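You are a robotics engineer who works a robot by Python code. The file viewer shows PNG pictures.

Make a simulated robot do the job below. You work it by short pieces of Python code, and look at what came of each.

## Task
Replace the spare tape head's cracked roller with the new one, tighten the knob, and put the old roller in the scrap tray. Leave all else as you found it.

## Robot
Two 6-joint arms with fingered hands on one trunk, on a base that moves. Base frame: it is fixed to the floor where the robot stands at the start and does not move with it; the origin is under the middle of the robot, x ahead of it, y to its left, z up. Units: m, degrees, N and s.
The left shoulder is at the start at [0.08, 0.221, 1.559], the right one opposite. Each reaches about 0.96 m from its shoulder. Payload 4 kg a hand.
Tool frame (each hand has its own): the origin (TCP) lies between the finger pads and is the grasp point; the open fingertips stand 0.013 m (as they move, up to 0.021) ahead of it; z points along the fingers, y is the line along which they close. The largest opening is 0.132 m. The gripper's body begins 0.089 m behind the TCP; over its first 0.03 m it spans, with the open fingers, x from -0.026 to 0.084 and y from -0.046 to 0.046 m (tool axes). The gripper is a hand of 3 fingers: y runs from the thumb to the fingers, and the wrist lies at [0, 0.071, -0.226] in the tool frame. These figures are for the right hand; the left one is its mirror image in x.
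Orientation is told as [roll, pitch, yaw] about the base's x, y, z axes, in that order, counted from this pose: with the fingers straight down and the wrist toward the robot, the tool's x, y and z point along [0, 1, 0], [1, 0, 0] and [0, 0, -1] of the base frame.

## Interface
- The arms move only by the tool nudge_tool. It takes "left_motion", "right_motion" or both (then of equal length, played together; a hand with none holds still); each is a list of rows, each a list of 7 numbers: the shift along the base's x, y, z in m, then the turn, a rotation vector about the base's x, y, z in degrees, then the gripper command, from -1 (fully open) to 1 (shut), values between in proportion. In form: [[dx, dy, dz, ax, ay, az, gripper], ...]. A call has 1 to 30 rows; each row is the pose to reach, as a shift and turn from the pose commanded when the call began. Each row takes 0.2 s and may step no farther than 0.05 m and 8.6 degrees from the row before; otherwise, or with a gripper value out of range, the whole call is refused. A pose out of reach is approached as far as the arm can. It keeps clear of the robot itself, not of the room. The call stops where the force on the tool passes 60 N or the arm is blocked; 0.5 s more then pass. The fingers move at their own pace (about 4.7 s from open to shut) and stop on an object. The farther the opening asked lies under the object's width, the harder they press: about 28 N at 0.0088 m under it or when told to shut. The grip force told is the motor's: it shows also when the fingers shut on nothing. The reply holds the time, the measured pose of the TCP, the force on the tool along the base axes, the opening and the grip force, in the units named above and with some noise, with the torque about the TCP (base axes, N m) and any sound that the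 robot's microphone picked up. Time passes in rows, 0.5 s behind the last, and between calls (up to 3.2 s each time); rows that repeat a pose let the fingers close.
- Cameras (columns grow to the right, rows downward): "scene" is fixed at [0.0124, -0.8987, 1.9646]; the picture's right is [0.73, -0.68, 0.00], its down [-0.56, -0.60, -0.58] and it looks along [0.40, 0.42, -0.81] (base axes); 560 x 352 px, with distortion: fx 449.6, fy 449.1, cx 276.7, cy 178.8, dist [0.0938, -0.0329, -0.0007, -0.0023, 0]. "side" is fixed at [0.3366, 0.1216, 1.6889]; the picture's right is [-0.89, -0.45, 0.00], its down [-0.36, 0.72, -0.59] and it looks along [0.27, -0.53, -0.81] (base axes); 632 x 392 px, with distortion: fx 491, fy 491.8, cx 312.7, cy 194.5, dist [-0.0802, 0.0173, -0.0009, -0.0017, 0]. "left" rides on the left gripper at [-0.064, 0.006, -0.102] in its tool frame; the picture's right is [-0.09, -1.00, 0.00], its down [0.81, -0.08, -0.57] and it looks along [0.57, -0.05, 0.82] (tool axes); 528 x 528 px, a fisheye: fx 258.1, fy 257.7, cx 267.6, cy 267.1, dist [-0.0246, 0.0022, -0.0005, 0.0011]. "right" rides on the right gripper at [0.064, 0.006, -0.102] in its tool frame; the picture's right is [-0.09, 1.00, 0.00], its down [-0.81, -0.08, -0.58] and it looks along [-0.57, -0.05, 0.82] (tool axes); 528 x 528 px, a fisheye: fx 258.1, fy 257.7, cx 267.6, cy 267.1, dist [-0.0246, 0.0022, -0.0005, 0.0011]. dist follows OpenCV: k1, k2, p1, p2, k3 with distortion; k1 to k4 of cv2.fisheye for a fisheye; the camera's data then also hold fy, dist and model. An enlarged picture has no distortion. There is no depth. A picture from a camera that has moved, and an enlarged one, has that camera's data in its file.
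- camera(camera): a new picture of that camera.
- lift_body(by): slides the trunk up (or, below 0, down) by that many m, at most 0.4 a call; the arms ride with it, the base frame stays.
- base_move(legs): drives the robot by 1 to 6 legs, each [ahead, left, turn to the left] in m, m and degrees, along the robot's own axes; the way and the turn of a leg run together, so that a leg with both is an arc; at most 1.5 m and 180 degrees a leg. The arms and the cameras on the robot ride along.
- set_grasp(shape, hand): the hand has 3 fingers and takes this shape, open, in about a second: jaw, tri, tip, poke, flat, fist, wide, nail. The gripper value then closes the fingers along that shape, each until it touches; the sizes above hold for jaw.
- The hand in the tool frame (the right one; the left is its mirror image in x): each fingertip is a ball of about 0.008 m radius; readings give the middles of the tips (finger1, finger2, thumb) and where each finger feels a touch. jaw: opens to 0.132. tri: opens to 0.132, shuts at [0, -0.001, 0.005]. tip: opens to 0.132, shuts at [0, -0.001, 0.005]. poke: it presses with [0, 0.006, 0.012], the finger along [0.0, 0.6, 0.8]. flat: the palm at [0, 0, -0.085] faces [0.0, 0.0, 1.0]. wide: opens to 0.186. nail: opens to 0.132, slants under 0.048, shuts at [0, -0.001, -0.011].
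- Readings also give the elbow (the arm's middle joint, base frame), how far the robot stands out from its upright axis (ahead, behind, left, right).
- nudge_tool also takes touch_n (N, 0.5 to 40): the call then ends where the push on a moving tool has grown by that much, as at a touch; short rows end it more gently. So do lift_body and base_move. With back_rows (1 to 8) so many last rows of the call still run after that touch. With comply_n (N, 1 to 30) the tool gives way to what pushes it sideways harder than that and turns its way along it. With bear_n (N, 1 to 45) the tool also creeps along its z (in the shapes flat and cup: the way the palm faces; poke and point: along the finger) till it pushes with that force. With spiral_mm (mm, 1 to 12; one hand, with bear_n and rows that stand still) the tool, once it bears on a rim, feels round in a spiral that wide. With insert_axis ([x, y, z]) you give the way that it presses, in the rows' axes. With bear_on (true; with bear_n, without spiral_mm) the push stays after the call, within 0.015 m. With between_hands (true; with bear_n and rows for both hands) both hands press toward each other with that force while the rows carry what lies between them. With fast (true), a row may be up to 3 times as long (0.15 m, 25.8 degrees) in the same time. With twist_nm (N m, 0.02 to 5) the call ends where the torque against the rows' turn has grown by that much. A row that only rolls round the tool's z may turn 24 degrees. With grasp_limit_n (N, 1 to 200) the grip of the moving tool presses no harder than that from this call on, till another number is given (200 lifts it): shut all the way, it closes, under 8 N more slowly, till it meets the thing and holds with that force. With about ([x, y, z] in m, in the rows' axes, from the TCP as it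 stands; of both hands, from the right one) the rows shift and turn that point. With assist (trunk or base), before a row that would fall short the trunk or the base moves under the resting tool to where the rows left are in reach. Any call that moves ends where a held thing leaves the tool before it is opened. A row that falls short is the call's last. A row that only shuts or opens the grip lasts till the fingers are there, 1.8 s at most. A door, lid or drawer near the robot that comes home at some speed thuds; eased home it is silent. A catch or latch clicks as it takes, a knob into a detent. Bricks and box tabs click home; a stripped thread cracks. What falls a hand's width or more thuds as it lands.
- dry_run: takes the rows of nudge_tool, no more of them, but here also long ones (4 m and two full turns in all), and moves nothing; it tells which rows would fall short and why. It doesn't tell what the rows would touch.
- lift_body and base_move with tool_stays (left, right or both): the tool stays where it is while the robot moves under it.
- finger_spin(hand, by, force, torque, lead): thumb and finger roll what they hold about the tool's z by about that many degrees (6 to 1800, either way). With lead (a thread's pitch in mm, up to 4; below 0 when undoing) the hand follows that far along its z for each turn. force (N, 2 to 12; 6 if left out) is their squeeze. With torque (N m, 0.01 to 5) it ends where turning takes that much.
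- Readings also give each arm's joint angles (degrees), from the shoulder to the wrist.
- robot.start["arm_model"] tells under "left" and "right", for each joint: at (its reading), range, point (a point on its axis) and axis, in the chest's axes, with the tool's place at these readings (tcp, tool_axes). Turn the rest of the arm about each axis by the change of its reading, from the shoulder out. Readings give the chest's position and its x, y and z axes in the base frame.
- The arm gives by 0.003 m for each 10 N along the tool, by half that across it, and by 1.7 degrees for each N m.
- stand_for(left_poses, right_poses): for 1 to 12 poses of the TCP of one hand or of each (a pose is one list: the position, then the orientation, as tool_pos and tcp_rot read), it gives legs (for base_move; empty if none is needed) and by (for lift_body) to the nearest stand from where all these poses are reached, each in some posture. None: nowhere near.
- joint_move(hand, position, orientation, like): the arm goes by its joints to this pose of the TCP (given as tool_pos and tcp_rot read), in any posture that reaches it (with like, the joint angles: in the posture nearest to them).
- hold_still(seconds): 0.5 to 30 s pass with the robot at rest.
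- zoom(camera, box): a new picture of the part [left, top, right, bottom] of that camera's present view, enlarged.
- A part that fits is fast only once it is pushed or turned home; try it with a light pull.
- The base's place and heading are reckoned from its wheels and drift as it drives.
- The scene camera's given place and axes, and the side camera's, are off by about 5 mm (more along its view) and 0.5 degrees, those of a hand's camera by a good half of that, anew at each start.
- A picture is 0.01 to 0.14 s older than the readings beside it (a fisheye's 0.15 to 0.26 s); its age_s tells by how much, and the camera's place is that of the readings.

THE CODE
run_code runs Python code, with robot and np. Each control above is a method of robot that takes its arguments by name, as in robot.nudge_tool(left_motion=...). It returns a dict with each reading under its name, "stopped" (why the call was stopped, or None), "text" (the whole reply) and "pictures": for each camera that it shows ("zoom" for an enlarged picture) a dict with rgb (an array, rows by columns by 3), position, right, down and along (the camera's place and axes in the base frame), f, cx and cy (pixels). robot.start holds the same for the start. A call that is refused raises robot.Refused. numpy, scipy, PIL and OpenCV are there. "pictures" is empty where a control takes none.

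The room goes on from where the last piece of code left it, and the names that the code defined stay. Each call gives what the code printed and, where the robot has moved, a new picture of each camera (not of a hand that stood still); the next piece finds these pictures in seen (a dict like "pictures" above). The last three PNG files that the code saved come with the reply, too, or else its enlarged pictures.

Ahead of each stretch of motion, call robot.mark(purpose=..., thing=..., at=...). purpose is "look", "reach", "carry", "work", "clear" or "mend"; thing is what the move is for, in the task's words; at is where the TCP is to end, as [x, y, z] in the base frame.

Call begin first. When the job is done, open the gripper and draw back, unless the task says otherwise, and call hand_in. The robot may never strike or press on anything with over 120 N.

Request:
begin()

```text
The code runs in /workdir/runs/start0.
time_s: 0.0
left_tool_pos: [0.5593, -0.1021, 0.9997]
left_tcp_rot: [0.1, 0.1, 0.1]
left_force: [-0.1, 0.0, 0.6]
left_torque: [-0.01, -0.02, -0.01]
left_finger_gap: 0.1317
left_grip_force: 0.0
left_shape: jaw
left_fingertips: [[-0.0122, 0.0734, 0.0055], [0.0122, 0.0737, 0.0055], [-0.0011, -0.0747, 0.0041]]
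left_joint angles: [-30.4, 49.8, 0.0, 26.2, 20.3, -110.6, 31.6]
left_elbow: [0.3476, 0.0637, 1.3507]
right_tool_pos: [0.2142, -0.6255, 0.942]
right_tcp_rot: [0.1, 0.1, 0.0]
right_force: [-0.5, 0.4, 0.6]
right_torque: [0.05, 0.0, -0.01]
right_finger_gap: 0.1318
right_grip_force: 0.0
right_shape: jaw
right_fingertips: [[0.012, 0.0737, 0.005], [-0.012, 0.0737, 0.0044], [-0.0006, -0.0747, 0.0031]]
right_joint angles: [63.2, 10.8, 0.0, 80.8, -37.1, -108.0, -69.8]
right_elbow: [0.1266, -0.3173, 1.1959]
trunk travel left (down, up): [-0.811, 0.029]
robot x, y, heading: [0.0037, 0.0021, 0.1]
stands out: [0.695, 0.29, 0.316, 0.675]
chest position: [0.0047, -0.0026, 1.5596]
chest axes: [[1.0, 0.0, -0.0024], [0.0, 1.0, 0.0019], [0.0024, -0.0019, 1.0]]
at 0 s; pictures: scene, right, left, side
```

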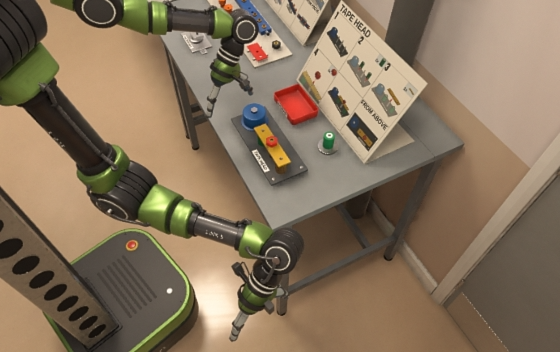

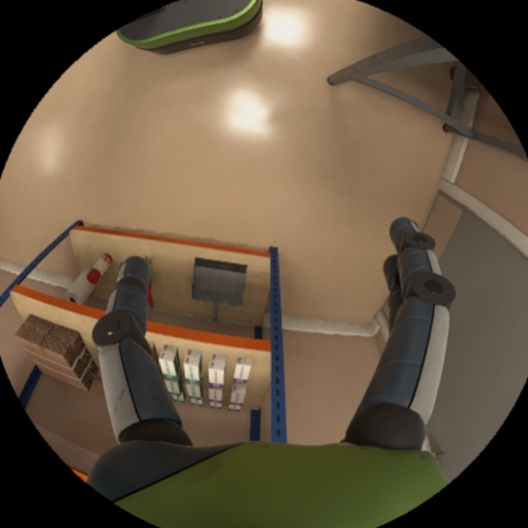

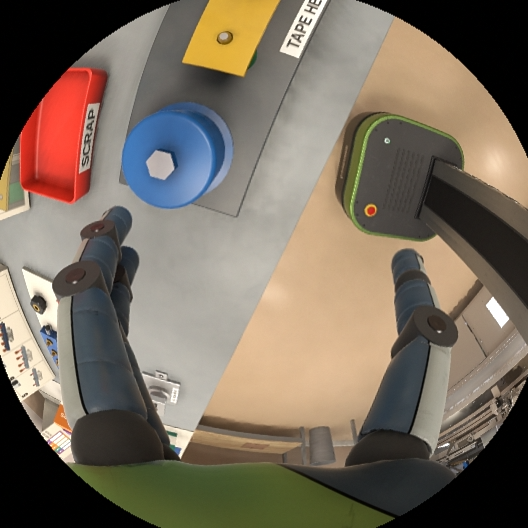

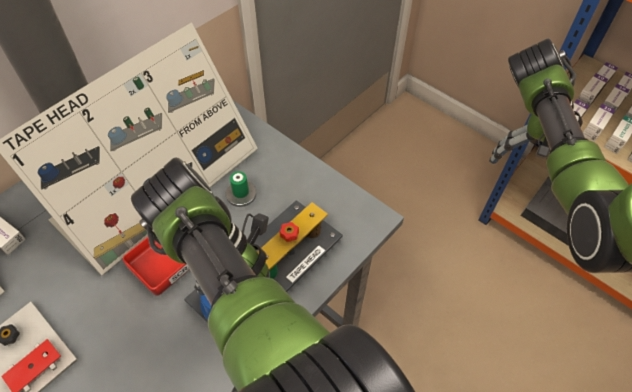

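```python
from PIL import Image
import cv2
def Z(cam,box,name):
    r=robot.zoom(camera=cam,box=box)
    p=r['pictures']['zoom']
    Image.fromarray(p['rgb']).save(name+'.png')
    print(name,p['rgb'].shape,{k:v for k,v in p.items() if k!='rgb'})
    return p
z1=Z('scene',[220,85,350,195],'z1')
z2=Z('scene',[290,0,440,165],'z2')
z3=Z('side',[0,15,270,280],'z3')
print(robot.start.keys()); print(robot.start['arm_model'])
```

```text
z1 (350, 560, 3) {'position': array([ 0.0124, -0.8987,  1.9646]), 'right': array([ 0.7317, -0.6817,  0.    ]), 'down': array([-0.5555, -0.5962, -0.5796]), 'along': array([ 0.3951,  0.424 , -0.8149]), 'f': 1433.6, 'cx': 253.3, 'cy': 298.0, 'age_s': 0.016}
z2 (350, 560, 3) {'position': array([ 0.0124, -0.8987,  1.9646]), 'right': array([ 0.7317, -0.6817,  0.    ]), 'down': array([-0.5555, -0.5962, -0.5796]), 'along': array([ 0.3951,  0.424 , -0.8149]), 'f': 966.2, 'cx': 91.8, 'cy': 379.1, 'age_s': 0.016}
z3 (389, 632, 3) {'position': array([0.3366, 0.1216, 1.6889]), 'right': array([-0.8932, -0.4497,  0.    ]), 'down': array([-0.3628,  0.7204, -0.5911]), 'along': array([ 0.2659, -0.528 , -0.8066]), 'f': 697.0, 'cx': 481.6, 'cy': 263.9, 'age_s': 0.045}
dict_keys(['stopped', 'text', 'time_s', 'left_tool_pos', 'left_tcp_rot', 'left_force', 'left_torque', 'left_finger_gap', 'left_grip_force', 'left_shape', 'left_fingertips', 'left_joint angles', 'left_elbow', 'right_tool_pos', 'right_tcp_rot', 'right_force', 'right_torque', 'right_finger_gap', 'right_grip_force', 'right_shape', 'right_fingertips', 'right_joint angles', 'right_elbow', 'trunk travel left (down, up)', 'robot x, y, heading', 'stands out', 'chest position', 'chest axes', 'pictures', 'arm_model'])
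{'left': {'at': [-30.4, 49.83, 0.0, 26.18, 20.31, -110.58, 31.61], 'range': [[-107.0, 107.0], [-66.0, 124.0], [0.0, 0.0], [2.0, 147.0], [-164.0, 164.0], [-115.0, 115.0], [-172.0, 172.0]], 'point': [[0.0761, 0.2239, 0.1035], [0.0763, 0.2237, -0.0001], [0.1507, 0.1801, -0.0724], [0.3451, 0.0659, -0.2121], [0.4289, 0.0167, -0.2751], [0.6237, -0.0976, -0.3306], [0.5789, -0.0977, -0.3844]], 'axis': [[-0.0024, 0.0019, 1.0], [-0.506, -0.8625, 0.0004], [0.0, 0.0, 0.0], [-0.506, -0.8625, 0.0004], [-0.8375, 0.4914, 0.2389], [-0.4029, -0.8507, 0.3375], [0.64, 0.0017, 0.7684]], 'slides': [False, False, False, False, False, False, False], 'tcp': [0.5538, -0.0981, -0.5565], 'tool_axes': [[0.0002, 1.0, -0.0024], [1.0, -0.0002, 0.0037], [0.0037, -0.0024, -1.0]]}, 'right': {'at': [63.2, 10.75, 0.0, 80.79, -37.06, -108.02, -69.76], 'range': [[-107.0, 107.0], [-66.0, 124.0], [0.0, 0.0], [2.0, 147.0], [-164.0, 164.0], [-115.0, 115.0], [-172.0, 172.0]], 'point': [[0.0761, -0.2178, 0.1043], [0.0763, -0.2179, 0.0007], [0.0861, -0.2369, -0.1097], [0.1255, -0.3143, -0.3603], [0.1754, -0.413, -0.395], [0.2802, -0.6205, -0.3881], [0.2354, -0.6206, -0.4419]], 'axis': [[0.0024, -0.0019, -1.0], [-0.8926, -0.4509, -0.0013], [0.0, 0.0, 0.0], [-0.8926, -0.4509, -0.0013], [0.4507, -0.8922, 0.0296], [-0.721, -0.3443, 0.6013], [-0.6399, -0.002, -0.7684]], 'slides': [False, False, False, False, False, False, False], 'tcp': [0.2104, -0.621, -0.614], 'tool_axes': [[0.0001, 1.0, -0.0027], [1.0, -0.0001, 0.0037], [0.0037, -0.0027, -1.0]]}}
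at 0 s; pictures: z1.png, z2.png, z3.png
```

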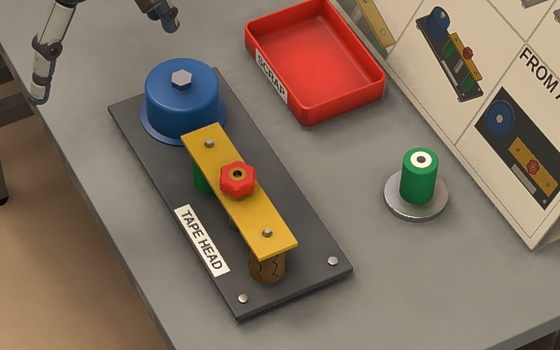

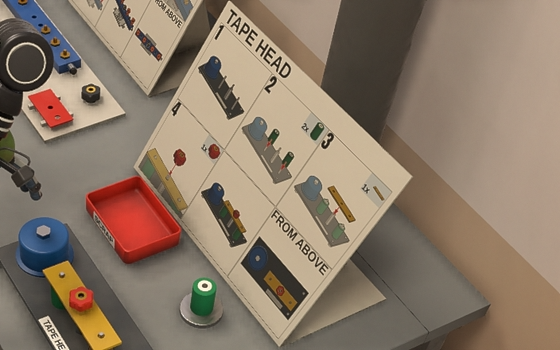

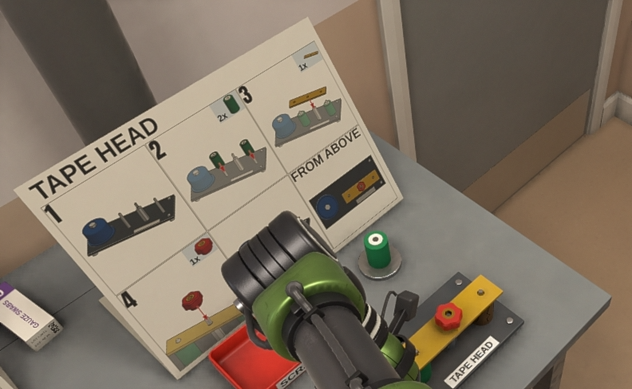

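```python
z4=Z('side',[20,120,120,200],'z4')
z5=Z('side',[90,65,190,160],'z5')
z6=Z('side',[150,35,260,175],'z6')
```

```text
z4 (389, 632, 3) {'position': array([0.3366, 0.1216, 1.6889]), 'right': array([-0.8932, -0.4497,  0.    ]), 'down': array([-0.3628,  0.7204, -0.5911]), 'along': array([ 0.2659, -0.528 , -0.8066]), 'f': 2329.1, 'cx': 1490.2, 'cy': 361.7, 'age_s': 0.045}
z5 (389, 632, 3) {'position': array([0.3366, 0.1216, 1.6889]), 'right': array([-0.8932, -0.4497,  0.    ]), 'down': array([-0.3628,  0.7204, -0.5911]), 'along': array([ 0.2659, -0.528 , -0.8066]), 'f': 1967.6, 'cx': 1017.5, 'cy': 527.7, 'age_s': 0.045}
z6 (389, 632, 3) {'position': array([0.3366, 0.1216, 1.6889]), 'right': array([-0.8932, -0.4497,  0.    ]), 'down': array([-0.3628,  0.7204, -0.5911]), 'along': array([ 0.2659, -0.528 , -0.8066]), 'f': 1344.9, 'cx': 614.1, 'cy': 442.6, 'age_s': 0.045}
at 0 s; pictures: z4.png, z5.png, z6.png
```

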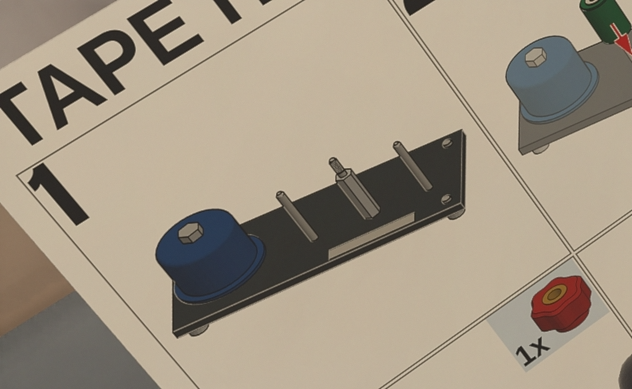

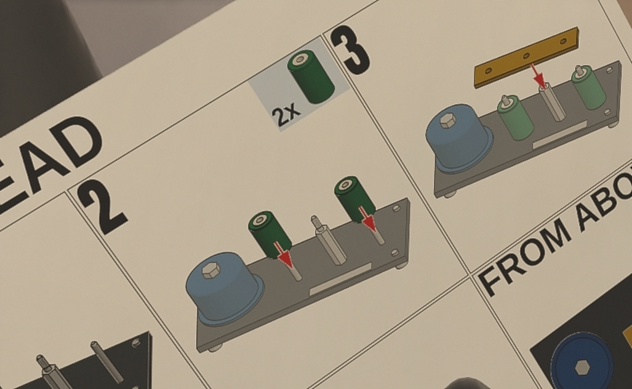

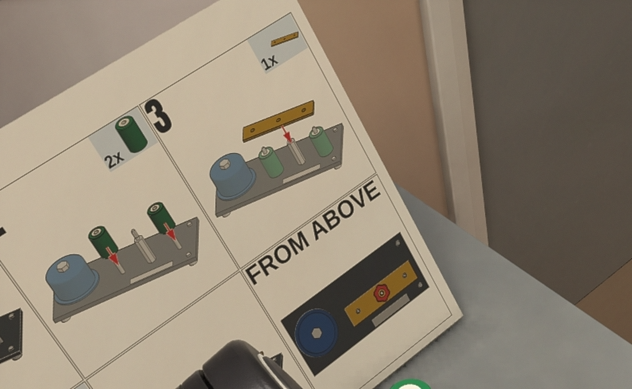

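```python
z7=Z('side',[245,190,355,290],'z7')
z8=Z('scene',[240,118,315,188],'z8')
z9=Z('side',[205,160,275,215],'z9')
```

```text
z7 (389, 632, 3) {'position': array([0.3366, 0.1216, 1.6889]), 'right': array([-0.8932, -0.4497,  0.    ]), 'down': array([-0.3628,  0.7204, -0.5911]), 'along': array([ 0.2659, -0.528 , -0.8066]), 'f': 1907.1, 'cx': 365.3, 'cy': 17.2, 'age_s': 0.045}
z8 (350, 560, 3) {'position': array([ 0.0124, -0.8987,  1.9646]), 'right': array([ 0.7317, -0.6817,  0.    ]), 'down': array([-0.5555, -0.5962, -0.5796]), 'along': array([ 0.3951,  0.424 , -0.8149]), 'f': 2250.3, 'cx': 275.8, 'cy': 304.0, 'age_s': 0.016}
z9 (389, 632, 3) {'position': array([0.3366, 0.1216, 1.6889]), 'right': array([-0.8932, -0.4497,  0.    ]), 'down': array([-0.3628,  0.7204, -0.5911]), 'along': array([ 0.2659, -0.528 , -0.8066]), 'f': 3470.1, 'cx': 831.0, 'cy': 244.0, 'age_s': 0.045}
at 0 s; pictures: z7.png, z8.png, z9.png
```

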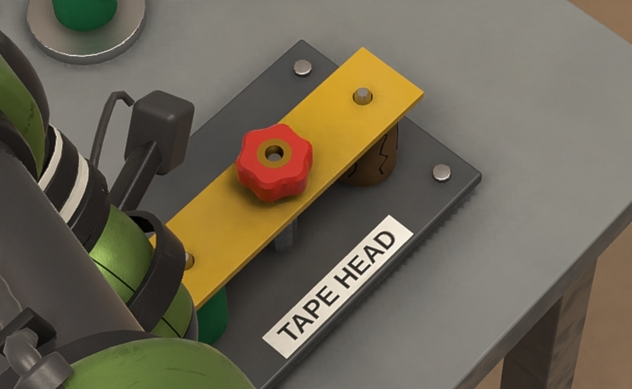

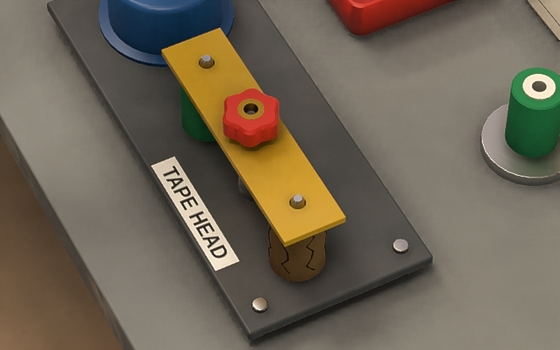

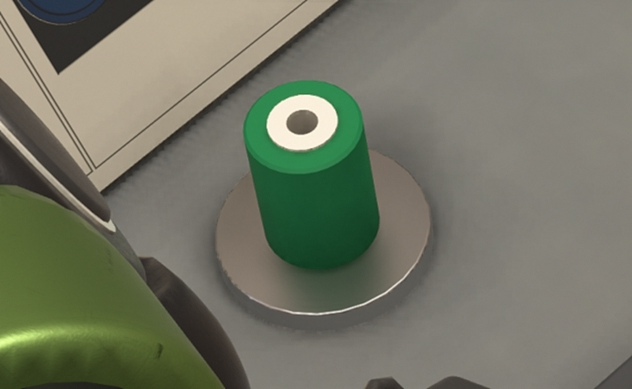

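```python
def ray(p,u,v):
    if 'dist' in p and p.get('dist') is not None and np.any(p['dist']):
        K=np.array([[p['f'],0,p['cx']],[0,p.get('fy',p['f']),p['cy']],[0,0,1.]])
        pt=np.array([[[u,v]]],float)
        if 'fish' in str(p.get('model','')):
            x,y=cv2.fisheye.undistortPoints(pt,K,np.array(p['dist'],float).reshape(4,1))[0,0]
        else:
            x,y=cv2.undistortPoints(pt,K,np.array(p['dist'],float))[0,0]
    else:
        x=(u-p['cx'])/p['f'];y=(v-p['cy'])/p['f']
    d=np.array(p['right'])*x+np.array(p['down'])*y+np.array(p['along'])
    return np.array(p['position'],float),d/np.linalg.norm(d)
def tri(*obs):
    A=np.zeros((3,3));b=np.zeros(3);rs=[ray(*o) for o in obs]
    for o,d in rs:
        M=np.eye(3)-np.outer(d,d);A+=M;b+=M@o
    X=np.linalg.solve(A,b)
    return X,[round(float(np.linalg.norm(np.cross(X-o,d))),4) for o,d in rs]
def onz(p,u,v,z):
    o,d=ray(p,u,v);return o+d*(z-o[2])/d[2]
def proj(p,X):
    v=np.array(X)-p['position'];c=np.array([v@p['right'],v@p['down'],v@p['along']])
    if 'dist' in p and p.get('dist') is not None and np.any(p['dist']):
        K=np.array([[p['f'],0,p['cx']],[0,p.get('fy',p['f']),p['cy']],[0,0,1.]])
        if 'fish' in str(p.get('model','')):
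            return cv2.fisheye.projectPoints(c.reshape(1,1,3),np.zeros(3),np.zeros(3),K,np.array(p['dist'],float).reshape(4,1))[0][0,0]
        return cv2.projectPoints(c.reshape(1,1,3),np.zeros(3),np.zeros(3),K,np.array(p['dist'],float))[0][0,0]
    return np.array([p['cx']+p['f']*c[0]/c[2],p['cy']+p['f']*c[1]/c[2]])
np.set_printoptions(precision=4,suppress=True)
for n,a,b in [('knob',(z7,274,153),(z8,251,108)),('pinB',(z7,362.5,92),(z8,297.5,199)),('bar+x',(z7,362,47),(z8,345,219)),('bar-x',(z7,424,94),(z8,285,243)),
 ('scr+x',(z7,302,66),(z8,400,244)),('scr-x',(z7,441,171),(z8,260,303)),('base+x',(z7,301,40),(z8,432,260)),('base-x',(z7,482,176),(z8,252,334)),('new',(z9,302,122),(z8,539,86))]:
    print(n,*tri(a,b))
S0=robot.start['pictures']
print({k:v for k,v in S0['left'].items() if k!='rgb'})
print('table corner',tri((S0['side'],403,220),(S0['scene'],276,229)))
zl=Z('left',[160,0,300,100],'zl')
zl2=Z('left',[10,50,250,230],'zl2')
zs=Z('scene',[170,0,330,110],'zs')
```

```text
knob [ 0.5795 -0.267   0.9656] [0.0018, 0.0018]
pinB [ 0.5635 -0.3243  0.9482] [0.001, 0.001]
bar+x [ 0.5767 -0.3505  0.9429] [0.0007, 0.0007]
bar-x [ 0.539  -0.3396  0.943 ] [0.0014, 0.0014]
scr+x [ 0.6155 -0.3588  0.8916] [0.0011, 0.0011]
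scr-x [ 0.5252 -0.3338  0.892 ] [0.0009, 0.0009]
base+x [ 0.6255 -0.3769  0.8849] [0.0006, 0.0006]
base-x [ 0.5083 -0.3438  0.8864] [0.002, 0.002]
new [ 0.7409 -0.3493  0.9271] [0.0019, 0.0019]
{'position': array([ 0.5652, -0.1675,  1.099 ]), 'right': array([-0.9957, -0.092 ,  0.0002]), 'down': array([-0.075 ,  0.8133,  0.5769]), 'along': array([-0.0532,  0.5745, -0.8168]), 'f': 258.1, 'cx': 267.6, 'cy': 267.1, 'fy': 257.7, 'dist': array([-0.0246,  0.0022, -0.0005,  0.0011]), 'model': 'fisheye', 'age_s': 0.19}
table corner (array([ 0.4232, -0.448 ,  0.8606]), [0.0056, 0.0056])
zl (528, 528, 3) {'position': array([ 0.5652, -0.1675,  1.099 ]), 'right': array([-0.9957, -0.092 ,  0.0002]), 'down': array([-0.075 ,  0.8133,  0.5769]), 'along': array([-0.0532,  0.5745, -0.8168]), 'f': 223.3, 'cx': 478.8, 'cy': 478.8, 'age_s': 0.19}
zl2 (528, 528, 3) {'position': array([ 0.5652, -0.1675,  1.099 ]), 'right': array([-0.9957, -0.092 ,  0.0002]), 'down': array([-0.075 ,  0.8133,  0.5769]), 'along': array([-0.0532,  0.5745, -0.8168]), 'f': 254.4, 'cx': 545.4, 'cy': 545.4, 'age_s': 0.19}
zs (350, 560, 3) {'position': array([ 0.0124, -0.8987,  1.9646]), 'right': array([ 0.7317, -0.6817,  0.    ]), 'down': array([-0.5555, -0.5962, -0.5796]), 'along': array([ 0.3951,  0.424 , -0.8149]), 'f': 1456.1, 'cx': 365.0, 'cy': 570.9, 'age_s': 0.016}
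at 0 s; pictures: zl.png, zl2.png, zs.png
```

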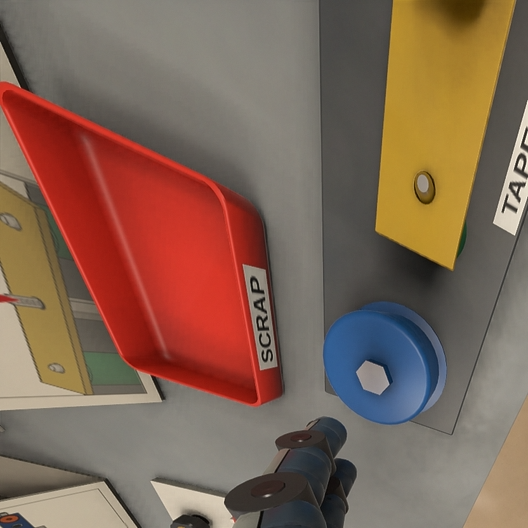

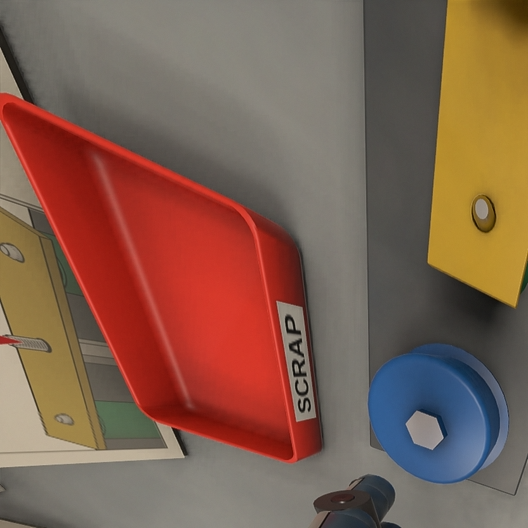

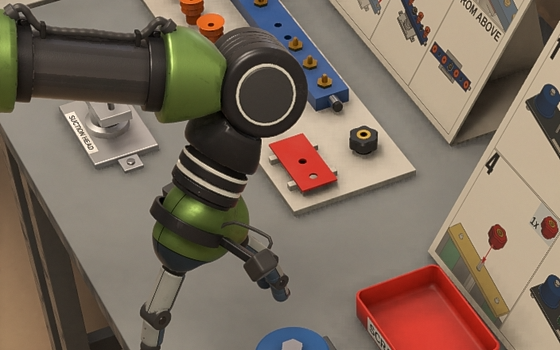

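```python
for n,*o in [('pinA',(zl,423,184),(z8,206,59)),('bar+x+y',(zl,376,230),(z8,222,28)),('bar-x+y',(zl,453,267),(z8,162,48)),('hex',(zl,372,377),(z1,181,77)),
  ('base-x+y',(zl,452,434),(z1,108,105)),('tray -x-y',(zl,218,187),(z1,305,107)),('tray -x+y',(zl,260,404),(z1,246,27)),('tray+x-y',(zl,3,87),(z1,385,76)),('card',(z3,403,201),(z2,280,344))]:
    print(n,*tri(*o))
za=Z('scene',[305,120,355,165],'za')
zb=Z('side',[260,200,330,255],'zb')
zc=Z('side',[330,170,420,300],'zc')
```

```text
pinA [ 0.5936 -0.2121  0.9529] [0.0012, 0.0012]
bar+x+y [ 0.6178 -0.198   0.9495] [0.0026, 0.0026]
bar-x+y [ 0.5802 -0.1878  0.9535] [0.001, 0.001]
hex [ 0.6261 -0.1357  0.9588] [0.0015, 0.0015]
base-x+y [ 0.5806 -0.079   0.9082] [0.0023, 0.0023]
tray -x-y [ 0.7178 -0.2142  0.9072] [0.0041, 0.0041]
tray -x+y [ 0.7565 -0.0878  0.9008] [0.0042, 0.0042]
tray+x-y [ 0.8096 -0.2378  0.9022] [0.0052, 0.0052]
card [ 0.7745 -0.4686  0.8723] [0.0044, 0.0044]
za (350, 560, 3) {'position': array([ 0.0124, -0.8987,  1.9646]), 'right': array([ 0.7317, -0.6817,  0.    ]), 'down': array([-0.5555, -0.5962, -0.5796]), 'along': array([ 0.3951,  0.424 , -0.8149]), 'f': 3498.2, 'cx': -134.0, 'cy': 457.0, 'age_s': 0.016}
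zb (389, 632, 3) {'position': array([0.3366, 0.1216, 1.6889]), 'right': array([-0.8932, -0.4497,  0.    ]), 'down': array([-0.3628,  0.7204, -0.5911]), 'along': array([ 0.2659, -0.528 , -0.8066]), 'f': 3475.4, 'cx': 441.4, 'cy': -38.9, 'age_s': 0.045}
zc (389, 632, 3) {'position': array([0.3366, 0.1216, 1.6889]), 'right': array([-0.8932, -0.4497,  0.    ]), 'down': array([-0.3628,  0.7204, -0.5911]), 'along': array([ 0.2659, -0.528 , -0.8066]), 'f': 1461.2, 'cx': 128.9, 'cy': 73.1, 'age_s': 0.045}
at 0 s; pictures: za.png, zb.png, zc.png
```

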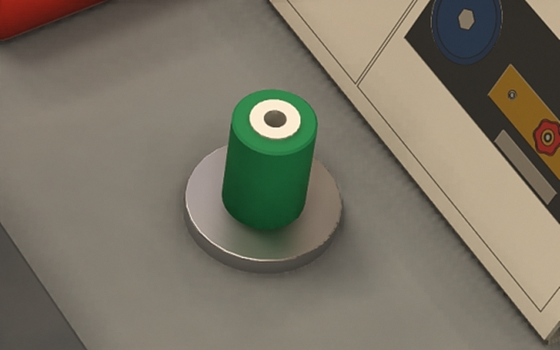

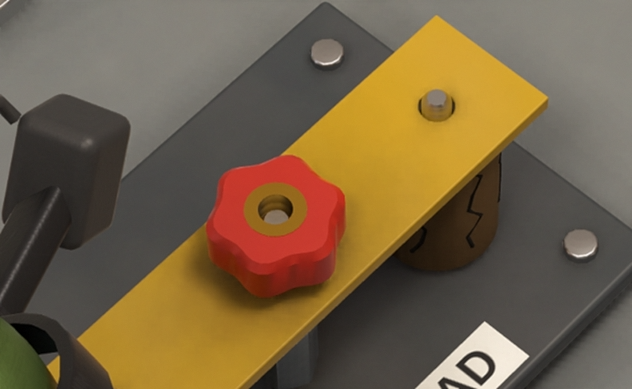

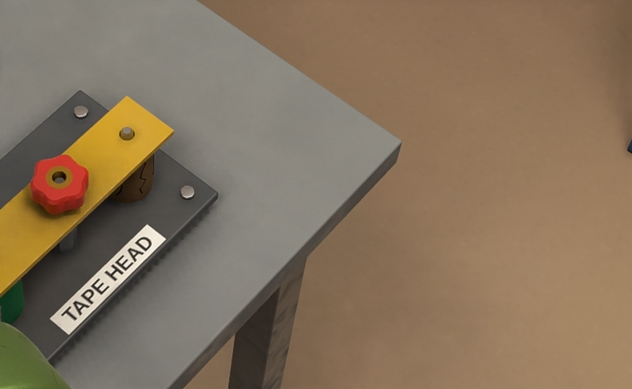

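```python
from scipy.spatial.transform import Rotation as Rot
from scipy.optimize import least_squares
AM=robot.start['arm_model']
R0=np.array([[0,1,0],[1,0,0],[0,0,-1.]]).T
def Rtool(rpy): return Rot.from_euler('xyz',rpy,degrees=True).as_matrix()@R0
def fk(h,q):
    m=AM[h];R=np.eye(3);t=np.zeros(3);pts=[]
    for i in range(7):
        a=np.array(m['axis'][i]);p=np.array(m['point'][i])
        pts.append(R@p+t)
        if np.linalg.norm(a)<.5: continue
        Ri=Rot.from_rotvec(a/np.linalg.norm(a)*np.radians(q[i]-m['at'][i])).as_matrix()
        t=R@(p-Ri@p)+t;R=R@Ri
    return R@np.array(m['tcp'])+t,R@np.array(m['tool_axes']).T,np.array(pts)
def ik(h,pos,rpy,base,q0=None):
    bx,by,bh,cz=base
    Rb=Rot.from_euler('z',bh,degrees=True).as_matrix();c=np.array([bx,by,cz])
    p=Rb.T@(np.array(pos)-c);R=Rb.T@Rtool(rpy)
    m=AM[h];idx=[0,1,3,4,5,6]
    q0=np.array(m['at'] if q0 is None else q0,float)
    lo=np.array(m['range'])[idx,0];hi=np.array(m['range'])[idx,1]
    def f(x):
        q=np.zeros(7);q[idx]=x;a,b,_=fk(h,q)
        return np.r_[(a-p)*1000,Rot.from_matrix(b@R.T).as_rotvec()*200]
    s=least_squares(f,np.clip(q0[idx],lo+.1,hi-.1),bounds=(lo,hi))
    q=np.zeros(7);q[idx]=s.x
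    return q,np.linalg.norm(s.fun),(Rb@fk(h,q)[2].T).T+c
sc=S0['scene']
for z in (0.2,0.25,0.3): print(z,onz(sc,195,300,z),onz(sc,140,228,z),onz(sc,170,262,z))
print('estop',tri((sc,132,245),(S0['left'],371,211)))
print('front',onz(S0['left'],338,180,0.1),onz(S0['left'],355,180,0.25))
print('leg foot',onz(sc,283,314,0),onz(S0['right'],331,80,0),onz(sc,388,259,0))
print('card top',tri((z3,309,17),(z2,412,177)),tri((z3,14,189),(z2,231,1)),'bottom',tri((z3,178,378),(z2,134,171)))
print(robot.stand_for(left_poses=[[.58,-.267,.96,0,0,75],[.741,-.349,.915,0,0,75],[.77,-.165,.915,0,0,75]],right_poses=[[.58,-.267,.945,0,0,-15]]))
```

```text
0.2 [ 0.2218 -0.1943  0.2   ] [0.2433 0.2357 0.2   ] [0.2443 0.0105 0.2   ]
0.25 [ 0.2159 -0.2143  0.25  ] [0.2367 0.2035 0.25  ] [ 0.2378 -0.0153  0.25  ]
0.3 [ 0.21   -0.2342  0.3   ] [0.2302 0.1714 0.3   ] [ 0.2312 -0.0411  0.3   ]
estop (array([0.1659, 0.128 , 0.2896]), [0.0041, 0.0041])
front [0.256  0.0783 0.1   ] [0.2407 0.0309 0.25  ]
leg foot [ 0.4884 -0.429   0.    ] [ 0.4751 -0.436   0.    ] [ 1.0326 -0.5765  0.    ]
card top (array([ 0.9173, -0.5105,  1.1288]), [0.0023, 0.0023]) (array([ 1.0242, -0.1084,  1.1298]), [0.0046, 0.0046]) bottom (array([ 0.876 , -0.0722,  0.8728]), [0.0011, 0.0011])
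{'stopped': None, 'text': 'legs: [[0.525, -0.075, 0.0]]\nby: 0.0', 'legs': [[0.525, -0.075, 0.0]], 'by': 0.0, 'pictures': {}}
at 0 s; pictures: scene, side
```

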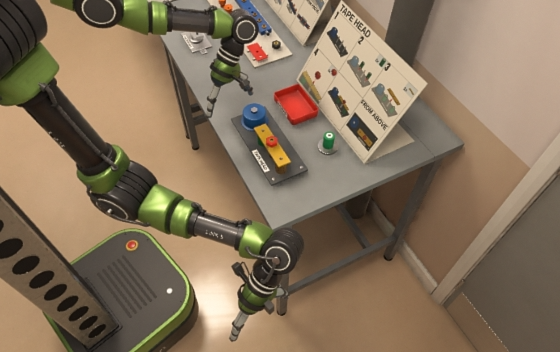

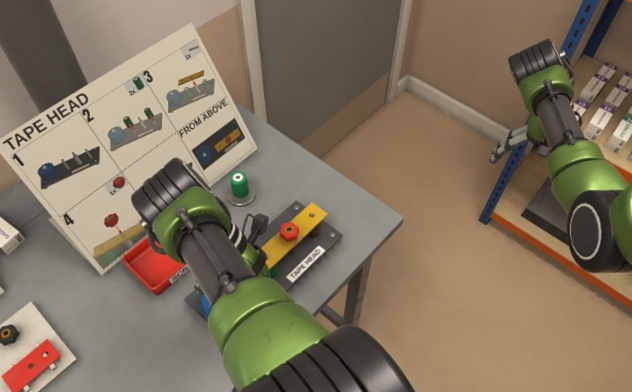

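```python
KN=[.58,-.267,.96];OLD=[.5635,-.324,.92];NEW=[.741,-.349,.912];TR=[.78,-.165,.91]
for base in [(0.15,-0.15,-15,1.56),(0.15,-0.15,-15,1.589),(0.2,-0.15,-15,1.56),(0.15,-0.05,-15,1.56)]:
    print('BASE',base)
    for h,yaws in (('left',[-45,-15,15,45,75,105]),('right',[15,-15,-45,-75,-105,-135])):
        q0=None
        for yaw in yaws:
            s=''
            for n,P in (('kn',KN),('kn+',np.add(KN,[0,0,.07])),('new+',np.add(NEW,[0,0,.07])),('new',NEW),('tr',TR)):
                q,e,_=ik(h,P,[0,0,yaw],base,q0)
                if n=='kn': q0=q
                s+=f' | {n} e{e:.0f} el{q[3]:.0f} w{q[4]:.0f},{q[5]:.0f},{q[6]:.0f}'
            print(h,yaw,s)
```

```text
BASE (0.15, -0.15, -15, 1.56)
left -45  | kn e61 el15 w1,-115,1 | kn+ e86 el2 w1,-115,1 | new+ e27 el12 w-3,-102,-4 | new e51 el12 w-3,-92,-3 | tr e13 el12 w-13,-96,-17
left -15  | kn e44 el76 w21,-115,36 | kn+ e82 el95 w23,-115,41 | new+ e24 el12 w15,-100,21 | new e48 el12 w15,-90,20 | tr e15 el12 w4,-98,6
left 15  | kn e0 el79 w35,-115,63 | kn+ e34 el94 w37,-115,71 | new+ e11 el12 w30,-93,45 | new e36 el12 w30,-83,41 | tr e9 el12 w21,-94,29
left 45  | kn e0 el86 w40,-99,87 | kn+ e0 el97 w42,-108,95 | new+ e0 el33 w39,-87,74 | new e18 el12 w41,-71,62 | tr e0 el30 w34,-91,55
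left 75  | kn e0 el93 w37,-80,112 | kn+ e0 el104 w36,-90,118 | new+ e0 el52 w39,-75,102 | new e0 el25 w44,-60,89 | tr e0 el49 w41,-80,82
left 105  | kn e0 el98 w23,-64,142 | kn+ e0 el109 w22,-74,147 | new+ e0 el63 w27,-60,134 | new e0 el44 w33,-47,125 | tr e0 el61 w38,-64,110
right 15  | kn e64 el76 w1,-115,1 | kn+ e103 el97 w1,-115,1 | new+ e9 el12 w-7,-105,-10 | new e33 el12 w-7,-95,-9 | tr e78 el12 w3,-88,3
right -15  | kn e46 el78 w20,-115,35 | kn+ e83 el96 w23,-115,40 | new+ e8 el12 w11,-104,15 | new e32 el12 w11,-94,14 | tr e72 el12 w20,-84,26
right -45  | kn e2 el80 w35,-115,62 | kn+ e36 el95 w37,-115,70 | new+ e0 el24 w27,-103,42 | new e22 el12 w26,-88,36 | tr e58 el12 w34,-76,47
right -75  | kn e0 el87 w40,-99,86 | kn+ e0 el98 w42,-108,94 | new+ e0 el46 w38,-96,71 | new e5 el12 w39,-78,57 | tr e39 el12 w44,-63,67
right -105  | kn e0 el94 w37,-81,111 | kn+ e0 el104 w37,-90,118 | new+ e0 el60 w40,-82,98 | new e0 el40 w42,-71,88 | tr e19 el12 w49,-47,89
right -135  | kn e0 el99 w24,-64,141 | kn+ e0 el109 w23,-75,146 | new+ e0 el70 w31,-66,127 | new e0 el54 w35,-55,119 | tr e3 el12 w39,-29,122
BASE (0.15, -0.15, -15, 1.589)
left -45  | kn e43 el62 w1,-115,2 | kn+ e87 el88 w1,-115,2 | new+ e37 el12 w-3,-98,-3 | new e63 el12 w-3,-88,-3 | tr e25 el12 w-13,-92,-16
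left -15  | kn e26 el68 w20,-115,33 | kn+ e68 el88 w22,-115,39 | new+ e33 el12 w15,-96,21 | new e59 el12 w15,-86,19 | tr e27 el12 w4,-93,6
left 15  | kn e0 el74 w34,-111,60 | kn+ e20 el88 w36,-115,68 | new+ e21 el12 w30,-89,44 | new e48 el12 w30,-79,40 | tr e20 el12 w21,-89,28
left 45  | kn e0 el81 w40,-95,84 | kn+ e0 el93 w41,-104,92 | new+ e2 el12 w40,-77,65 | new e30 el12 w42,-67,60 | tr e6 el12 w35,-80,48
left 75  | kn e0 el88 w38,-77,109 | kn+ e0 el100 w36,-86,116 | new+ e0 el44 w40,-70,98 | new e10 el12 w49,-52,80 | tr e0 el38 w42,-74,77
left 105  | kn e0 el93 w25,-59,140 | kn+ e0 el105 w22,-70,145 | new+ e0 el56 w29,-55,131 | new e0 el32 w38,-40,118 | tr e0 el53 w40,-59,105
right 15  | kn e44 el64 w1,-115,1 | kn+ e87 el89 w1,-115,1 | new+ e18 el12 w-7,-101,-10 | new e45 el12 w-7,-90,-9 | tr e89 el12 w3,-84,3
right -15  | kn e27 el69 w20,-115,32 | kn+ e69 el89 w22,-115,38 | new+ e17 el12 w11,-100,15 | new e44 el12 w11,-90,13 | tr e83 el12 w20,-80,25
right -45  | kn e0 el74 w34,-111,59 | kn+ e22 el89 w36,-115,67 | new+ e7 el12 w26,-94,38 | new e34 el12 w26,-84,35 | tr e70 el12 w34,-72,45
right -75  | kn e0 el82 w40,-96,83 | kn+ e0 el93 w41,-105,91 | new+ e0 el36 w38,-91,67 | new e18 el12 w39,-73,55 | tr e52 el12 w46,-59,64
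right -105  | kn e0 el89 w38,-77,108 | kn+ e0 el100 w37,-86,115 | new+ e0 el53 w40,-78,94 | new e0 el24 w45,-63,80 | tr e32 el12 w51,-43,85
right -135  | kn e0 el94 w25,-60,139 | kn+ e0 el105 w23,-70,144 | new+ e0 el64 w32,-62,124 | new e0 el45 w38,-50,114 | tr e17 el12 w44,-25,117
BASE (0.2, -0.15, -15, 1.56)
left -45  | kn e77 el2 w4,-110,5 | kn+ e107 el2 w4,-115,6 | new+ e6 el12 w-1,-106,-1 | new e30 el12 w-1,-96,-1 | tr e9 el2 w-11,-95,-14
left -15  | kn e83 el2 w20,-107,28 | kn+ e110 el2 w21,-115,32 | new+ e2 el12 w17,-103,24 | new e26 el12 w16,-93,22 | tr e8 el2 w6,-96,7
left 15  | kn e97 el2 w33,-100,49 | kn+ e124 el2 w34,-109,54 | new+ e10 el2 w31,-90,45 | new e13 el12 w31,-85,44 | tr e15 el2 w22,-92,29
left 45  | kn e118 el2 w43,-89,70 | kn+ e145 el2 w42,-98,76 | new+ e30 el2 w41,-79,67 | new e4 el2 w43,-69,61 | tr e30 el2 w35,-83,49
left 75  | kn e141 el2 w46,-74,93 | kn+ e168 el2 w43,-84,101 | new+ e53 el2 w45,-64,90 | new e25 el2 w49,-54,82 | tr e51 el2 w45,-71,69
left 105  | kn e162 el2 w33,-57,129 | kn+ e189 el2 w28,-68,137 | new+ e73 el2 w36,-47,122 | new e44 el2 w44,-36,112 | tr e73 el2 w48,-55,92
right 15  | kn e69 el91 w2,-115,3 | kn+ e104 el107 w2,-115,4 | new+ e17 el26 w-7,-115,-11 | new e6 el12 w-6,-99,-9 | tr e50 el12 w4,-92,5
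right -15  | kn e50 el90 w21,-115,37 | kn+ e84 el106 w23,-115,43 | new+ e17 el28 w12,-115,18 | new e4 el12 w11,-98,14 | tr e44 el12 w20,-88,27
right -45  | kn e6 el91 w35,-115,64 | kn+ e38 el105 w38,-115,72 | new+ e0 el54 w29,-115,49 | new e0 el29 w27,-99,40 | tr e30 el12 w34,-79,48
right -75  | kn e0 el96 w40,-100,88 | kn+ e0 el107 w42,-109,96 | new+ e0 el64 w39,-102,76 | new e0 el47 w38,-91,67 | tr e10 el12 w44,-67,69
right -105  | kn e0 el102 w37,-81,112 | kn+ e0 el112 w37,-90,119 | new+ e0 el74 w39,-86,101 | new e0 el60 w41,-76,93 | tr e0 el35 w42,-57,101
right -135  | kn e0 el106 w23,-63,142 | kn+ e0 el117 w22,-74,147 | new+ e0 el82 w30,-70,129 | new e0 el69 w33,-59,122 | tr e0 el48 w26,-43,139
BASE (0.15, -0.05, -15, 1.56)
left -45  | kn e15 el31 w6,-115,9 | kn+ e41 el2 w5,-112,8 | new+ e69 el12 w1,-95,2 | new e92 el12 w1,-86,2 | tr e41 el12 w-8,-93,-10
left -15  | kn e4 el50 w24,-115,39 | kn+ e53 el64 w27,-115,47 | new+ e63 el12 w18,-92,26 | new e87 el12 w18,-83,24 | tr e40 el12 w10,-93,13
left 15  | kn e0 el61 w36,-105,66 | kn+ e0 el74 w39,-115,74 | new+ e49 el12 w33,-83,49 | new e74 el12 w33,-74,45 | tr e31 el12 w26,-87,35
left 45  | kn e0 el71 w40,-90,91 | kn+ e0 el83 w41,-99,99 | new+ e29 el12 w42,-70,71 | new e55 el12 w44,-62,65 | tr e14 el12 w38,-77,56
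left 75  | kn e0 el80 w35,-72,118 | kn+ e0 el91 w33,-82,124 | new+ e7 el12 w44,-54,94 | new e35 el12 w49,-46,86 | tr e0 el31 w43,-68,84
left 105  | kn e0 el85 w18,-58,151 | kn+ e0 el96 w16,-69,155 | new+ e0 el34 w27,-46,135 | new e19 el12 w42,-28,118 | tr e0 el48 w36,-54,116
right 15  | kn e63 el82 w-9,-115,-16 | kn+ e100 el100 w-10,-115,-18 | new+ e9 el12 w-13,-104,-18 | new e33 el12 w-12,-93,-17 | tr e62 el12 w-2,-90,-3
right -15  | kn e61 el82 w12,-115,20 | kn+ e98 el100 w13,-115,23 | new+ e11 el12 w5,-105,7 | new e35 el12 w5,-95,6 | tr e59 el12 w15,-88,19
right -45  | kn e27 el83 w29,-115,51 | kn+ e62 el98 w32,-115,58 | new+ e4 el12 w22,-100,32 | new e28 el12 w21,-90,29 | tr e47 el12 w30,-81,41
right -75  | kn e0 el87 w39,-108,76 | kn+ e6 el98 w42,-115,84 | new+ e0 el38 w35,-99,62 | new e13 el12 w35,-81,50 | tr e29 el12 w42,-69,61
right -105  | kn e0 el94 w40,-90,99 | kn+ e0 el104 w40,-99,107 | new+ e0 el55 w40,-87,89 | new e0 el31 w42,-74,77 | tr e8 el12 w48,-54,83
right -135  | kn e0 el99 w32,-71,126 | kn+ e0 el110 w30,-81,132 | new+ e0 el66 w35,-71,117 | new e0 el49 w39,-60,108 | tr e0 el34 w36,-43,121
at 0 s; pictures: none, as the robot has not moved
```

```python
def ikb(h,P,rpy,base):
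    best=None
    for q0 in ([-40,30,0,60,30,-100,60],[0,10,0,95,35,-85,110],[20,10,0,90,-35,-100,-80]):
        r=ik(h,P,rpy,base,q0)
        if best is None or r[1]<best[1]-.5: best=r
    return best
BAR=[.5785,-.268,.948]
for base in [(0.14,0,0,1.56),(0.17,0,0,1.56),(0.2,0,0,1.56),(0.23,0,0,1.56),(0.2,0.0,-8,1.56),(0.2,0.02,-15,1.56),(0.17,0.0,-15,1.56)]:
    print('BASE',base)
    s=''
    for n,P,yaw in (('bar',BAR,-15.4),('bar+',np.add(BAR,[0,0,.05]),-15.4),('park',[.6,0,1.0],30),('park',[.6,0,1.0],45)):
        q,e,_=ikb('left',P,[0,0,yaw],base);s+=f' | {n} e{e:.0f} sh{q[0]:.0f},{q[1]:.0f} el{q[3]:.0f} w{q[4]:.0f},{q[5]:.0f},{q[6]:.0f}'
    print('left',s)
    for yaw in (-75,-105,-135):
        s=''
        for n,P in (('kn',KN),('kn+',np.add(KN,[0,0,.07])),('new+',np.add(NEW,[0,0,.07])),('new',NEW),('tr',TR)):
            q,e,_=ikb('right',P,[0,0,yaw],base)
            s+=f' | {n} e{e:.0f} el{q[3]:.0f} w{q[4]:.0f},{q[5]:.0f},{q[6]:.0f}'
        print('right',yaw,s)
```

```text
BASE (0.14, 0, 0, 1.56)
left  | bar e34 sh-50,53 el12 w21,-93,30 | bar+ e17 sh-50,57 el12 w22,-99,32 | park e20 sh-23,14 el85 w36,-115,66 | park e0 sh-22,13 el87 w40,-112,78
right -75  | kn e0 el93 w37,-115,68 | kn+ e30 el107 w39,-115,76 | new+ e0 el52 w34,-108,59 | new e0 el25 w32,-92,49 | tr e0 el15 w39,-78,59
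right -105  | kn e0 el99 w40,-97,91 | kn+ e0 el110 w42,-106,99 | new+ e0 el64 w40,-95,85 | new e0 el46 w40,-84,76 | tr e0 el45 w42,-70,91
right -135  | kn e0 el105 w36,-78,116 | kn+ e0 el115 w35,-88,123 | new+ e0 el74 w37,-78,111 | new e0 el59 w39,-68,103 | tr e0 el57 w34,-54,122
BASE (0.17, 0, 0, 1.56)
left  | bar e23 sh-52,53 el12 w23,-94,32 | bar+ e6 sh-52,57 el12 w23,-100,34 | park e21 sh-25,9 el91 w36,-115,69 | park e0 sh-23,9 el92 w40,-113,81
right -75  | kn e3 el98 w37,-115,67 | kn+ e33 el112 w38,-115,75 | new+ e0 el62 w34,-112,61 | new e0 el44 w32,-100,52 | tr e0 el42 w38,-88,67
right -105  | kn e0 el104 w40,-98,90 | kn+ e0 el114 w42,-107,98 | new+ e0 el72 w40,-97,86 | new e0 el57 w40,-87,78 | tr e0 el56 w41,-74,94
right -135  | kn e0 el109 w36,-79,114 | kn+ e0 el119 w35,-88,121 | new+ e0 el81 w37,-80,112 | new e0 el67 w39,-71,104 | tr e0 el66 w33,-57,124
BASE (0.2, 0, 0, 1.56)
left  | bar e12 sh-54,52 el12 w24,-95,34 | bar+ e0 sh-54,49 el27 w25,-108,40 | park e20 sh-27,5 el96 w37,-115,71 | park e0 sh-25,5 el97 w41,-112,83
right -75  | kn e6 el103 w36,-115,66 | kn+ e35 el117 w37,-115,74 | new+ e1 el70 w34,-115,61 | new e0 el55 w32,-104,54 | tr e0 el54 w38,-92,70
right -105  | kn e0 el108 w40,-100,89 | kn+ e0 el118 w42,-108,97 | new+ e0 el79 w40,-100,87 | new e0 el65 w39,-90,79 | tr e0 el65 w40,-76,96
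right -135  | kn e0 el112 w37,-79,112 | kn+ e0 el123 w36,-89,119 | new+ e0 el87 w37,-82,112 | new e0 el74 w39,-73,104 | tr e0 el73 w32,-59,125
BASE (0.23, 0, 0, 1.56)
left  | bar e3 sh-56,52 el12 w25,-95,36 | bar+ e0 sh-56,42 el40 w27,-112,45 | park e17 sh-29,1 el101 w38,-115,73 | park e0 sh-27,1 el102 w41,-112,85
right -75  | kn e9 el108 w35,-115,64 | kn+ e37 el121 w36,-115,72 | new+ e11 el78 w34,-115,62 | new e0 el63 w32,-107,54 | tr e0 el63 w38,-95,72
right -105  | kn e0 el111 w40,-101,86 | kn+ e0 el122 w42,-110,94 | new+ e0 el85 w40,-102,87 | new e0 el72 w39,-93,79 | tr e0 el73 w40,-78,97
right -135  | kn e0 el115 w38,-80,109 | kn+ e0 el127 w37,-90,117 | new+ e0 el92 w37,-84,111 | new e0 el80 w39,-75,104 | tr e0 el79 w31,-60,126
BASE (0.2, 0.0, -8, 1.56)
left  | bar e0 sh-48,45 el26 w25,-102,39 | bar+ e0 sh-48,39 el46 w27,-115,45 | park e21 sh-19,-1 el103 w37,-115,72 | park e0 sh-17,-0 el103 w41,-113,83
right -75  | kn e1 el98 w37,-115,69 | kn+ e30 el112 w39,-115,77 | new+ e0 el63 w34,-112,62 | new e0 el44 w32,-100,53 | tr e0 el41 w38,-88,68
right -105  | kn e0 el104 w40,-98,91 | kn+ e0 el114 w42,-106,99 | new+ e0 el72 w40,-97,87 | new e0 el57 w40,-87,79 | tr e0 el56 w41,-73,94
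right -135  | kn e0 el109 w36,-78,116 | kn+ e0 el120 w35,-87,122 | new+ e0 el81 w37,-80,113 | new e0 el68 w39,-70,105 | tr e0 el65 w32,-56,125
BASE (0.2, 0.02, -15, 1.56)
left  | bar e0 sh-43,41 el34 w27,-105,42 | bar+ e1 sh-43,37 el50 w29,-115,48 | park e17 sh-15,-3 el105 w38,-115,74 | park e0 sh-13,-3 el106 w41,-111,85
right -75  | kn e1 el93 w37,-115,67 | kn+ e32 el107 w39,-115,75 | new+ e0 el51 w33,-108,58 | new e0 el23 w32,-92,48 | tr e0 el17 w39,-80,60
right -105  | kn e0 el99 w40,-98,91 | kn+ e0 el109 w42,-107,98 | new+ e0 el63 w40,-95,85 | new e0 el45 w40,-84,76 | tr e0 el45 w42,-71,90
right -135  | kn e0 el104 w36,-79,115 | kn+ e0 el115 w35,-88,122 | new+ e0 el74 w37,-78,111 | new e0 el59 w40,-68,102 | tr e0 el57 w34,-55,121
BASE (0.17, 0.0, -15, 1.56)
left  | bar e0 sh-39,41 el34 w25,-106,39 | bar+ e7 sh-40,38 el47 w27,-115,45 | park e26 sh-10,-2 el103 w36,-115,70 | park e0 sh-8,-0 el103 w41,-114,81
right -75  | kn e0 el89 w37,-112,70 | kn+ e23 el102 w40,-115,78 | new+ e0 el41 w34,-103,58 | new e10 el12 w33,-84,47 | tr e16 el12 w40,-74,59
right -105  | kn e0 el95 w40,-95,94 | kn+ e0 el106 w42,-104,101 | new+ e0 el56 w40,-91,85 | new e0 el34 w41,-78,75 | tr e0 el27 w44,-64,86
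right -135  | kn e0 el101 w35,-76,119 | kn+ e0 el112 w34,-86,125 | new+ e0 el68 w37,-75,112 | new e0 el51 w40,-64,103 | tr e0 el46 w35,-50,120
at 0 s; pictures: none, as the robot has not moved
```

```python
SP=[.715,-.282,.885]
def show(h,items,base):
    s=''
    for n,P,yaw in items:
        q,e,_=ikb(h,P,[0,0,yaw],base);s+=f' | {n} e{e:.0f} sh{q[0]:.0f},{q[1]:.0f} el{q[3]:.0f} w{q[5]:.0f},{q[6]:.0f}'
    print(h,s)
for base in [(0.22,-0.02,-25,1.56),(0.25,0.0,-25,1.56),(0.25,-0.04,-25,1.56),(0.27,0.03,-30,1.56),(0.26,-0.02,-32,1.56),(0.27,-0.03,-15,1.56)]:
    print('BASE',base)
    show('left',(('bar',BAR,-15.4),('bar+',np.add(BAR,[0,0,.05]),-15.4),('kn',KN,20),('kn',KN,70),('spot',SP,20),('park',[.68,0,1.0],50)),base)
    show('right',(('old',OLD,-125),('old+',np.add(OLD,[0,0,.08]),-125),('new',NEW,-125),('tr',TR,-125)),base)
```

```text
BASE (0.22, -0.02, -25, 1.56)
left  | bar e4 sh-34,21 el67 w-115,50 | bar+ e34 sh-35,17 el79 w-115,56 | kn e0 sh-31,14 el79 w-101,81 | kn e0 sh-33,5 el91 w-72,124 | spot e3 sh-21,46 el12 w-79,52 | park e3 sh9,-4 el107 w-115,80
right  | old e0 sh-3,-4 el94 w-82,100 | old+ e0 sh-3,-4 el108 w-92,108 | new e0 sh-8,26 el53 w-70,96 | tr e0 sh-28,30 el46 w-55,112
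BASE (0.25, 0.0, -25, 1.56)
left  | bar e0 sh-38,21 el66 w-114,54 | bar+ e24 sh-39,19 el77 w-115,60 | kn e0 sh-36,14 el78 w-98,85 | kn e0 sh-38,5 el90 w-69,129 | spot e0 sh-24,46 el12 w-77,54 | park e0 sh5,-7 el111 w-113,84
right  | old e0 sh2,-7 el97 w-85,96 | old+ e0 sh2,-7 el110 w-95,105 | new e0 sh-5,21 el60 w-74,96 | tr e0 sh-26,23 el57 w-60,113
BASE (0.25, -0.04, -25, 1.56)
left  | bar e9 sh-36,14 el76 w-115,54 | bar+ e36 sh-37,11 el87 w-115,60 | kn e0 sh-33,9 el86 w-101,84 | kn e0 sh-35,-0 el96 w-71,126 | spot e0 sh-22,30 el41 w-90,60 | park e6 sh11,-10 el113 w-115,78
right  | old e0 sh-4,-10 el99 w-81,101 | old+ e0 sh-4,-10 el113 w-91,109 | new e0 sh-9,19 el64 w-72,100 | tr e0 sh-30,23 el57 w-57,117
BASE (0.27, 0.03, -30, 1.56)
left  | bar e0 sh-37,21 el66 w-112,58 | bar+ e15 sh-38,19 el77 w-115,64 | kn e0 sh-35,14 el79 w-95,88 | kn e0 sh-38,5 el90 w-66,133 | spot e0 sh-23,37 el28 w-82,62 | park e0 sh5,-11 el114 w-110,87
right  | old e0 sh2,-5 el95 w-88,92 | old+ e0 sh2,-5 el108 w-98,101 | new e0 sh-6,24 el56 w-75,92 | tr e0 sh-27,23 el57 w-62,109
BASE (0.26, -0.02, -32, 1.56)
left  | bar e6 sh-32,12 el79 w-115,57 | bar+ e31 sh-33,9 el90 w-115,63 | kn e0 sh-29,6 el89 w-100,87 | kn e0 sh-32,-2 el99 w-69,130 | spot e0 sh-17,25 el50 w-91,64 | park e3 sh17,-14 el117 w-115,79
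right  | old e0 sh-9,-6 el96 w-83,99 | old+ e0 sh-9,-6 el109 w-93,107 | new e0 sh-14,24 el56 w-72,97 | tr e0 sh-35,27 el51 w-57,113
BASE (0.27, -0.03, -15, 1.56)
left  | bar e0 sh-47,22 el66 w-114,52 | bar+ e27 sh-47,19 el77 w-115,59 | kn e0 sh-44,15 el78 w-99,83 | kn e0 sh-46,6 el90 w-70,127 | spot e3 sh-33,46 el12 w-78,53 | park e0 sh-4,-6 el109 w-114,83
right  | old e0 sh12,-18 el106 w-84,95 | old+ e0 sh12,-18 el120 w-94,104 | new e0 sh4,9 el77 w-77,100 | tr e0 sh-20,12 el73 w-62,120
at 0 s; pictures: none, as the robot has not moved
```

```python
def base_from_ls(sx,sy,hd,cz):
    o=Rot.from_euler('z',hd,degrees=True).apply([.0763,.2237,0]);return (sx-o[0],sy-o[1],hd,cz)
for cz in (1.56,1.585):
  print(cz)
  for sy in (0.32,0.28,0.24,0.2,0.16):
    s=''
    for sx in (0.3,0.35,0.4,0.45,0.5,0.55):
        b=base_from_ls(sx,sy,-20,cz)
        q,e,_=ik('left',BAR,[0,0,-15.4],b,[-40,30,0,60,30,-100,60]);q2,e2,_=ik('left',np.add(BAR,[0,0,.04]),[0,0,-15.4],b,[-40,30,0,60,30,-100,60])
        s+=f' | {sx}: e{e:.0f} el{q[3]:.0f}, e{e2:.0f} w{q2[5]:.0f}'
    print(sy,s)
```

```text
1.56
0.32  | 0.3: e52 el12, e39 w-91 | 0.35: e38 el12, e25 w-92 | 0.4: e27 el12, e13 w-92 | 0.45: e17 el12, e3 w-91 | 0.5: e9 el12, e0 w-97 | 0.55: e3 el12, e0 w-97
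0.28  | 0.3: e32 el12, e19 w-95 | 0.35: e18 el12, e4 w-96 | 0.4: e5 el12, e0 w-104 | 0.45: e0 el29, e0 w-106 | 0.5: e0 el39, e0 w-105 | 0.55: e0 el44, e0 w-104
0.24  | 0.3: e12 el12, e0 w-102 | 0.35: e0 el24, e0 w-110 | 0.4: e0 el41, e0 w-112 | 0.45: e0 el50, e0 w-112 | 0.5: e0 el56, e0 w-110 | 0.55: e0 el60, e0 w-108
0.2  | 0.3: e0 el31, e0 w-114 | 0.35: e0 el47, e6 w-115 | 0.4: e0 el56, e8 w-115 | 0.45: e0 el63, e4 w-115 | 0.5: e0 el68, e0 w-114 | 0.55: e0 el71, e0 w-112
0.16  | 0.3: e0 el49, e21 w-115 | 0.35: e0 el59, e26 w-115 | 0.4: e0 el67, e24 w-115 | 0.45: e0 el73, e17 w-115 | 0.5: e0 el77, e8 w-115 | 0.55: e0 el80, e0 w-114
1.585
0.32  | 0.3: e61 el12, e47 w-88 | 0.35: e48 el12, e33 w-88 | 0.4: e36 el12, e21 w-88 | 0.45: e26 el12, e11 w-88 | 0.5: e18 el12, e4 w-87 | 0.55: e13 el12, e0 w-90
0.28  | 0.3: e41 el12, e27 w-92 | 0.35: e27 el12, e12 w-92 | 0.4: e15 el12, e0 w-93 | 0.45: e4 el12, e0 w-101 | 0.5: e0 el26, e0 w-101 | 0.55: e0 el35, e0 w-100
0.24  | 0.3: e21 el12, e7 w-96 | 0.35: e7 el12, e0 w-104 | 0.4: e0 el30, e0 w-107 | 0.45: e0 el42, e0 w-108 | 0.5: e0 el49, e0 w-107 | 0.55: e0 el53, e0 w-105
0.2  | 0.3: e3 el12, e0 w-109 | 0.35: e0 el38, e0 w-112 | 0.4: e0 el49, e0 w-113 | 0.45: e0 el57, e0 w-112 | 0.5: e0 el62, e0 w-111 | 0.55: e0 el65, e0 w-108
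0.16  | 0.3: e0 el40, e3 w-115 | 0.35: e0 el53, e10 w-115 | 0.4: e0 el61, e9 w-115 | 0.45: e0 el68, e4 w-115 | 0.5: e0 el72, e0 w-114 | 0.55: e0 el75, e0 w-111
at 0 s; pictures: none, as the robot has not moved
```

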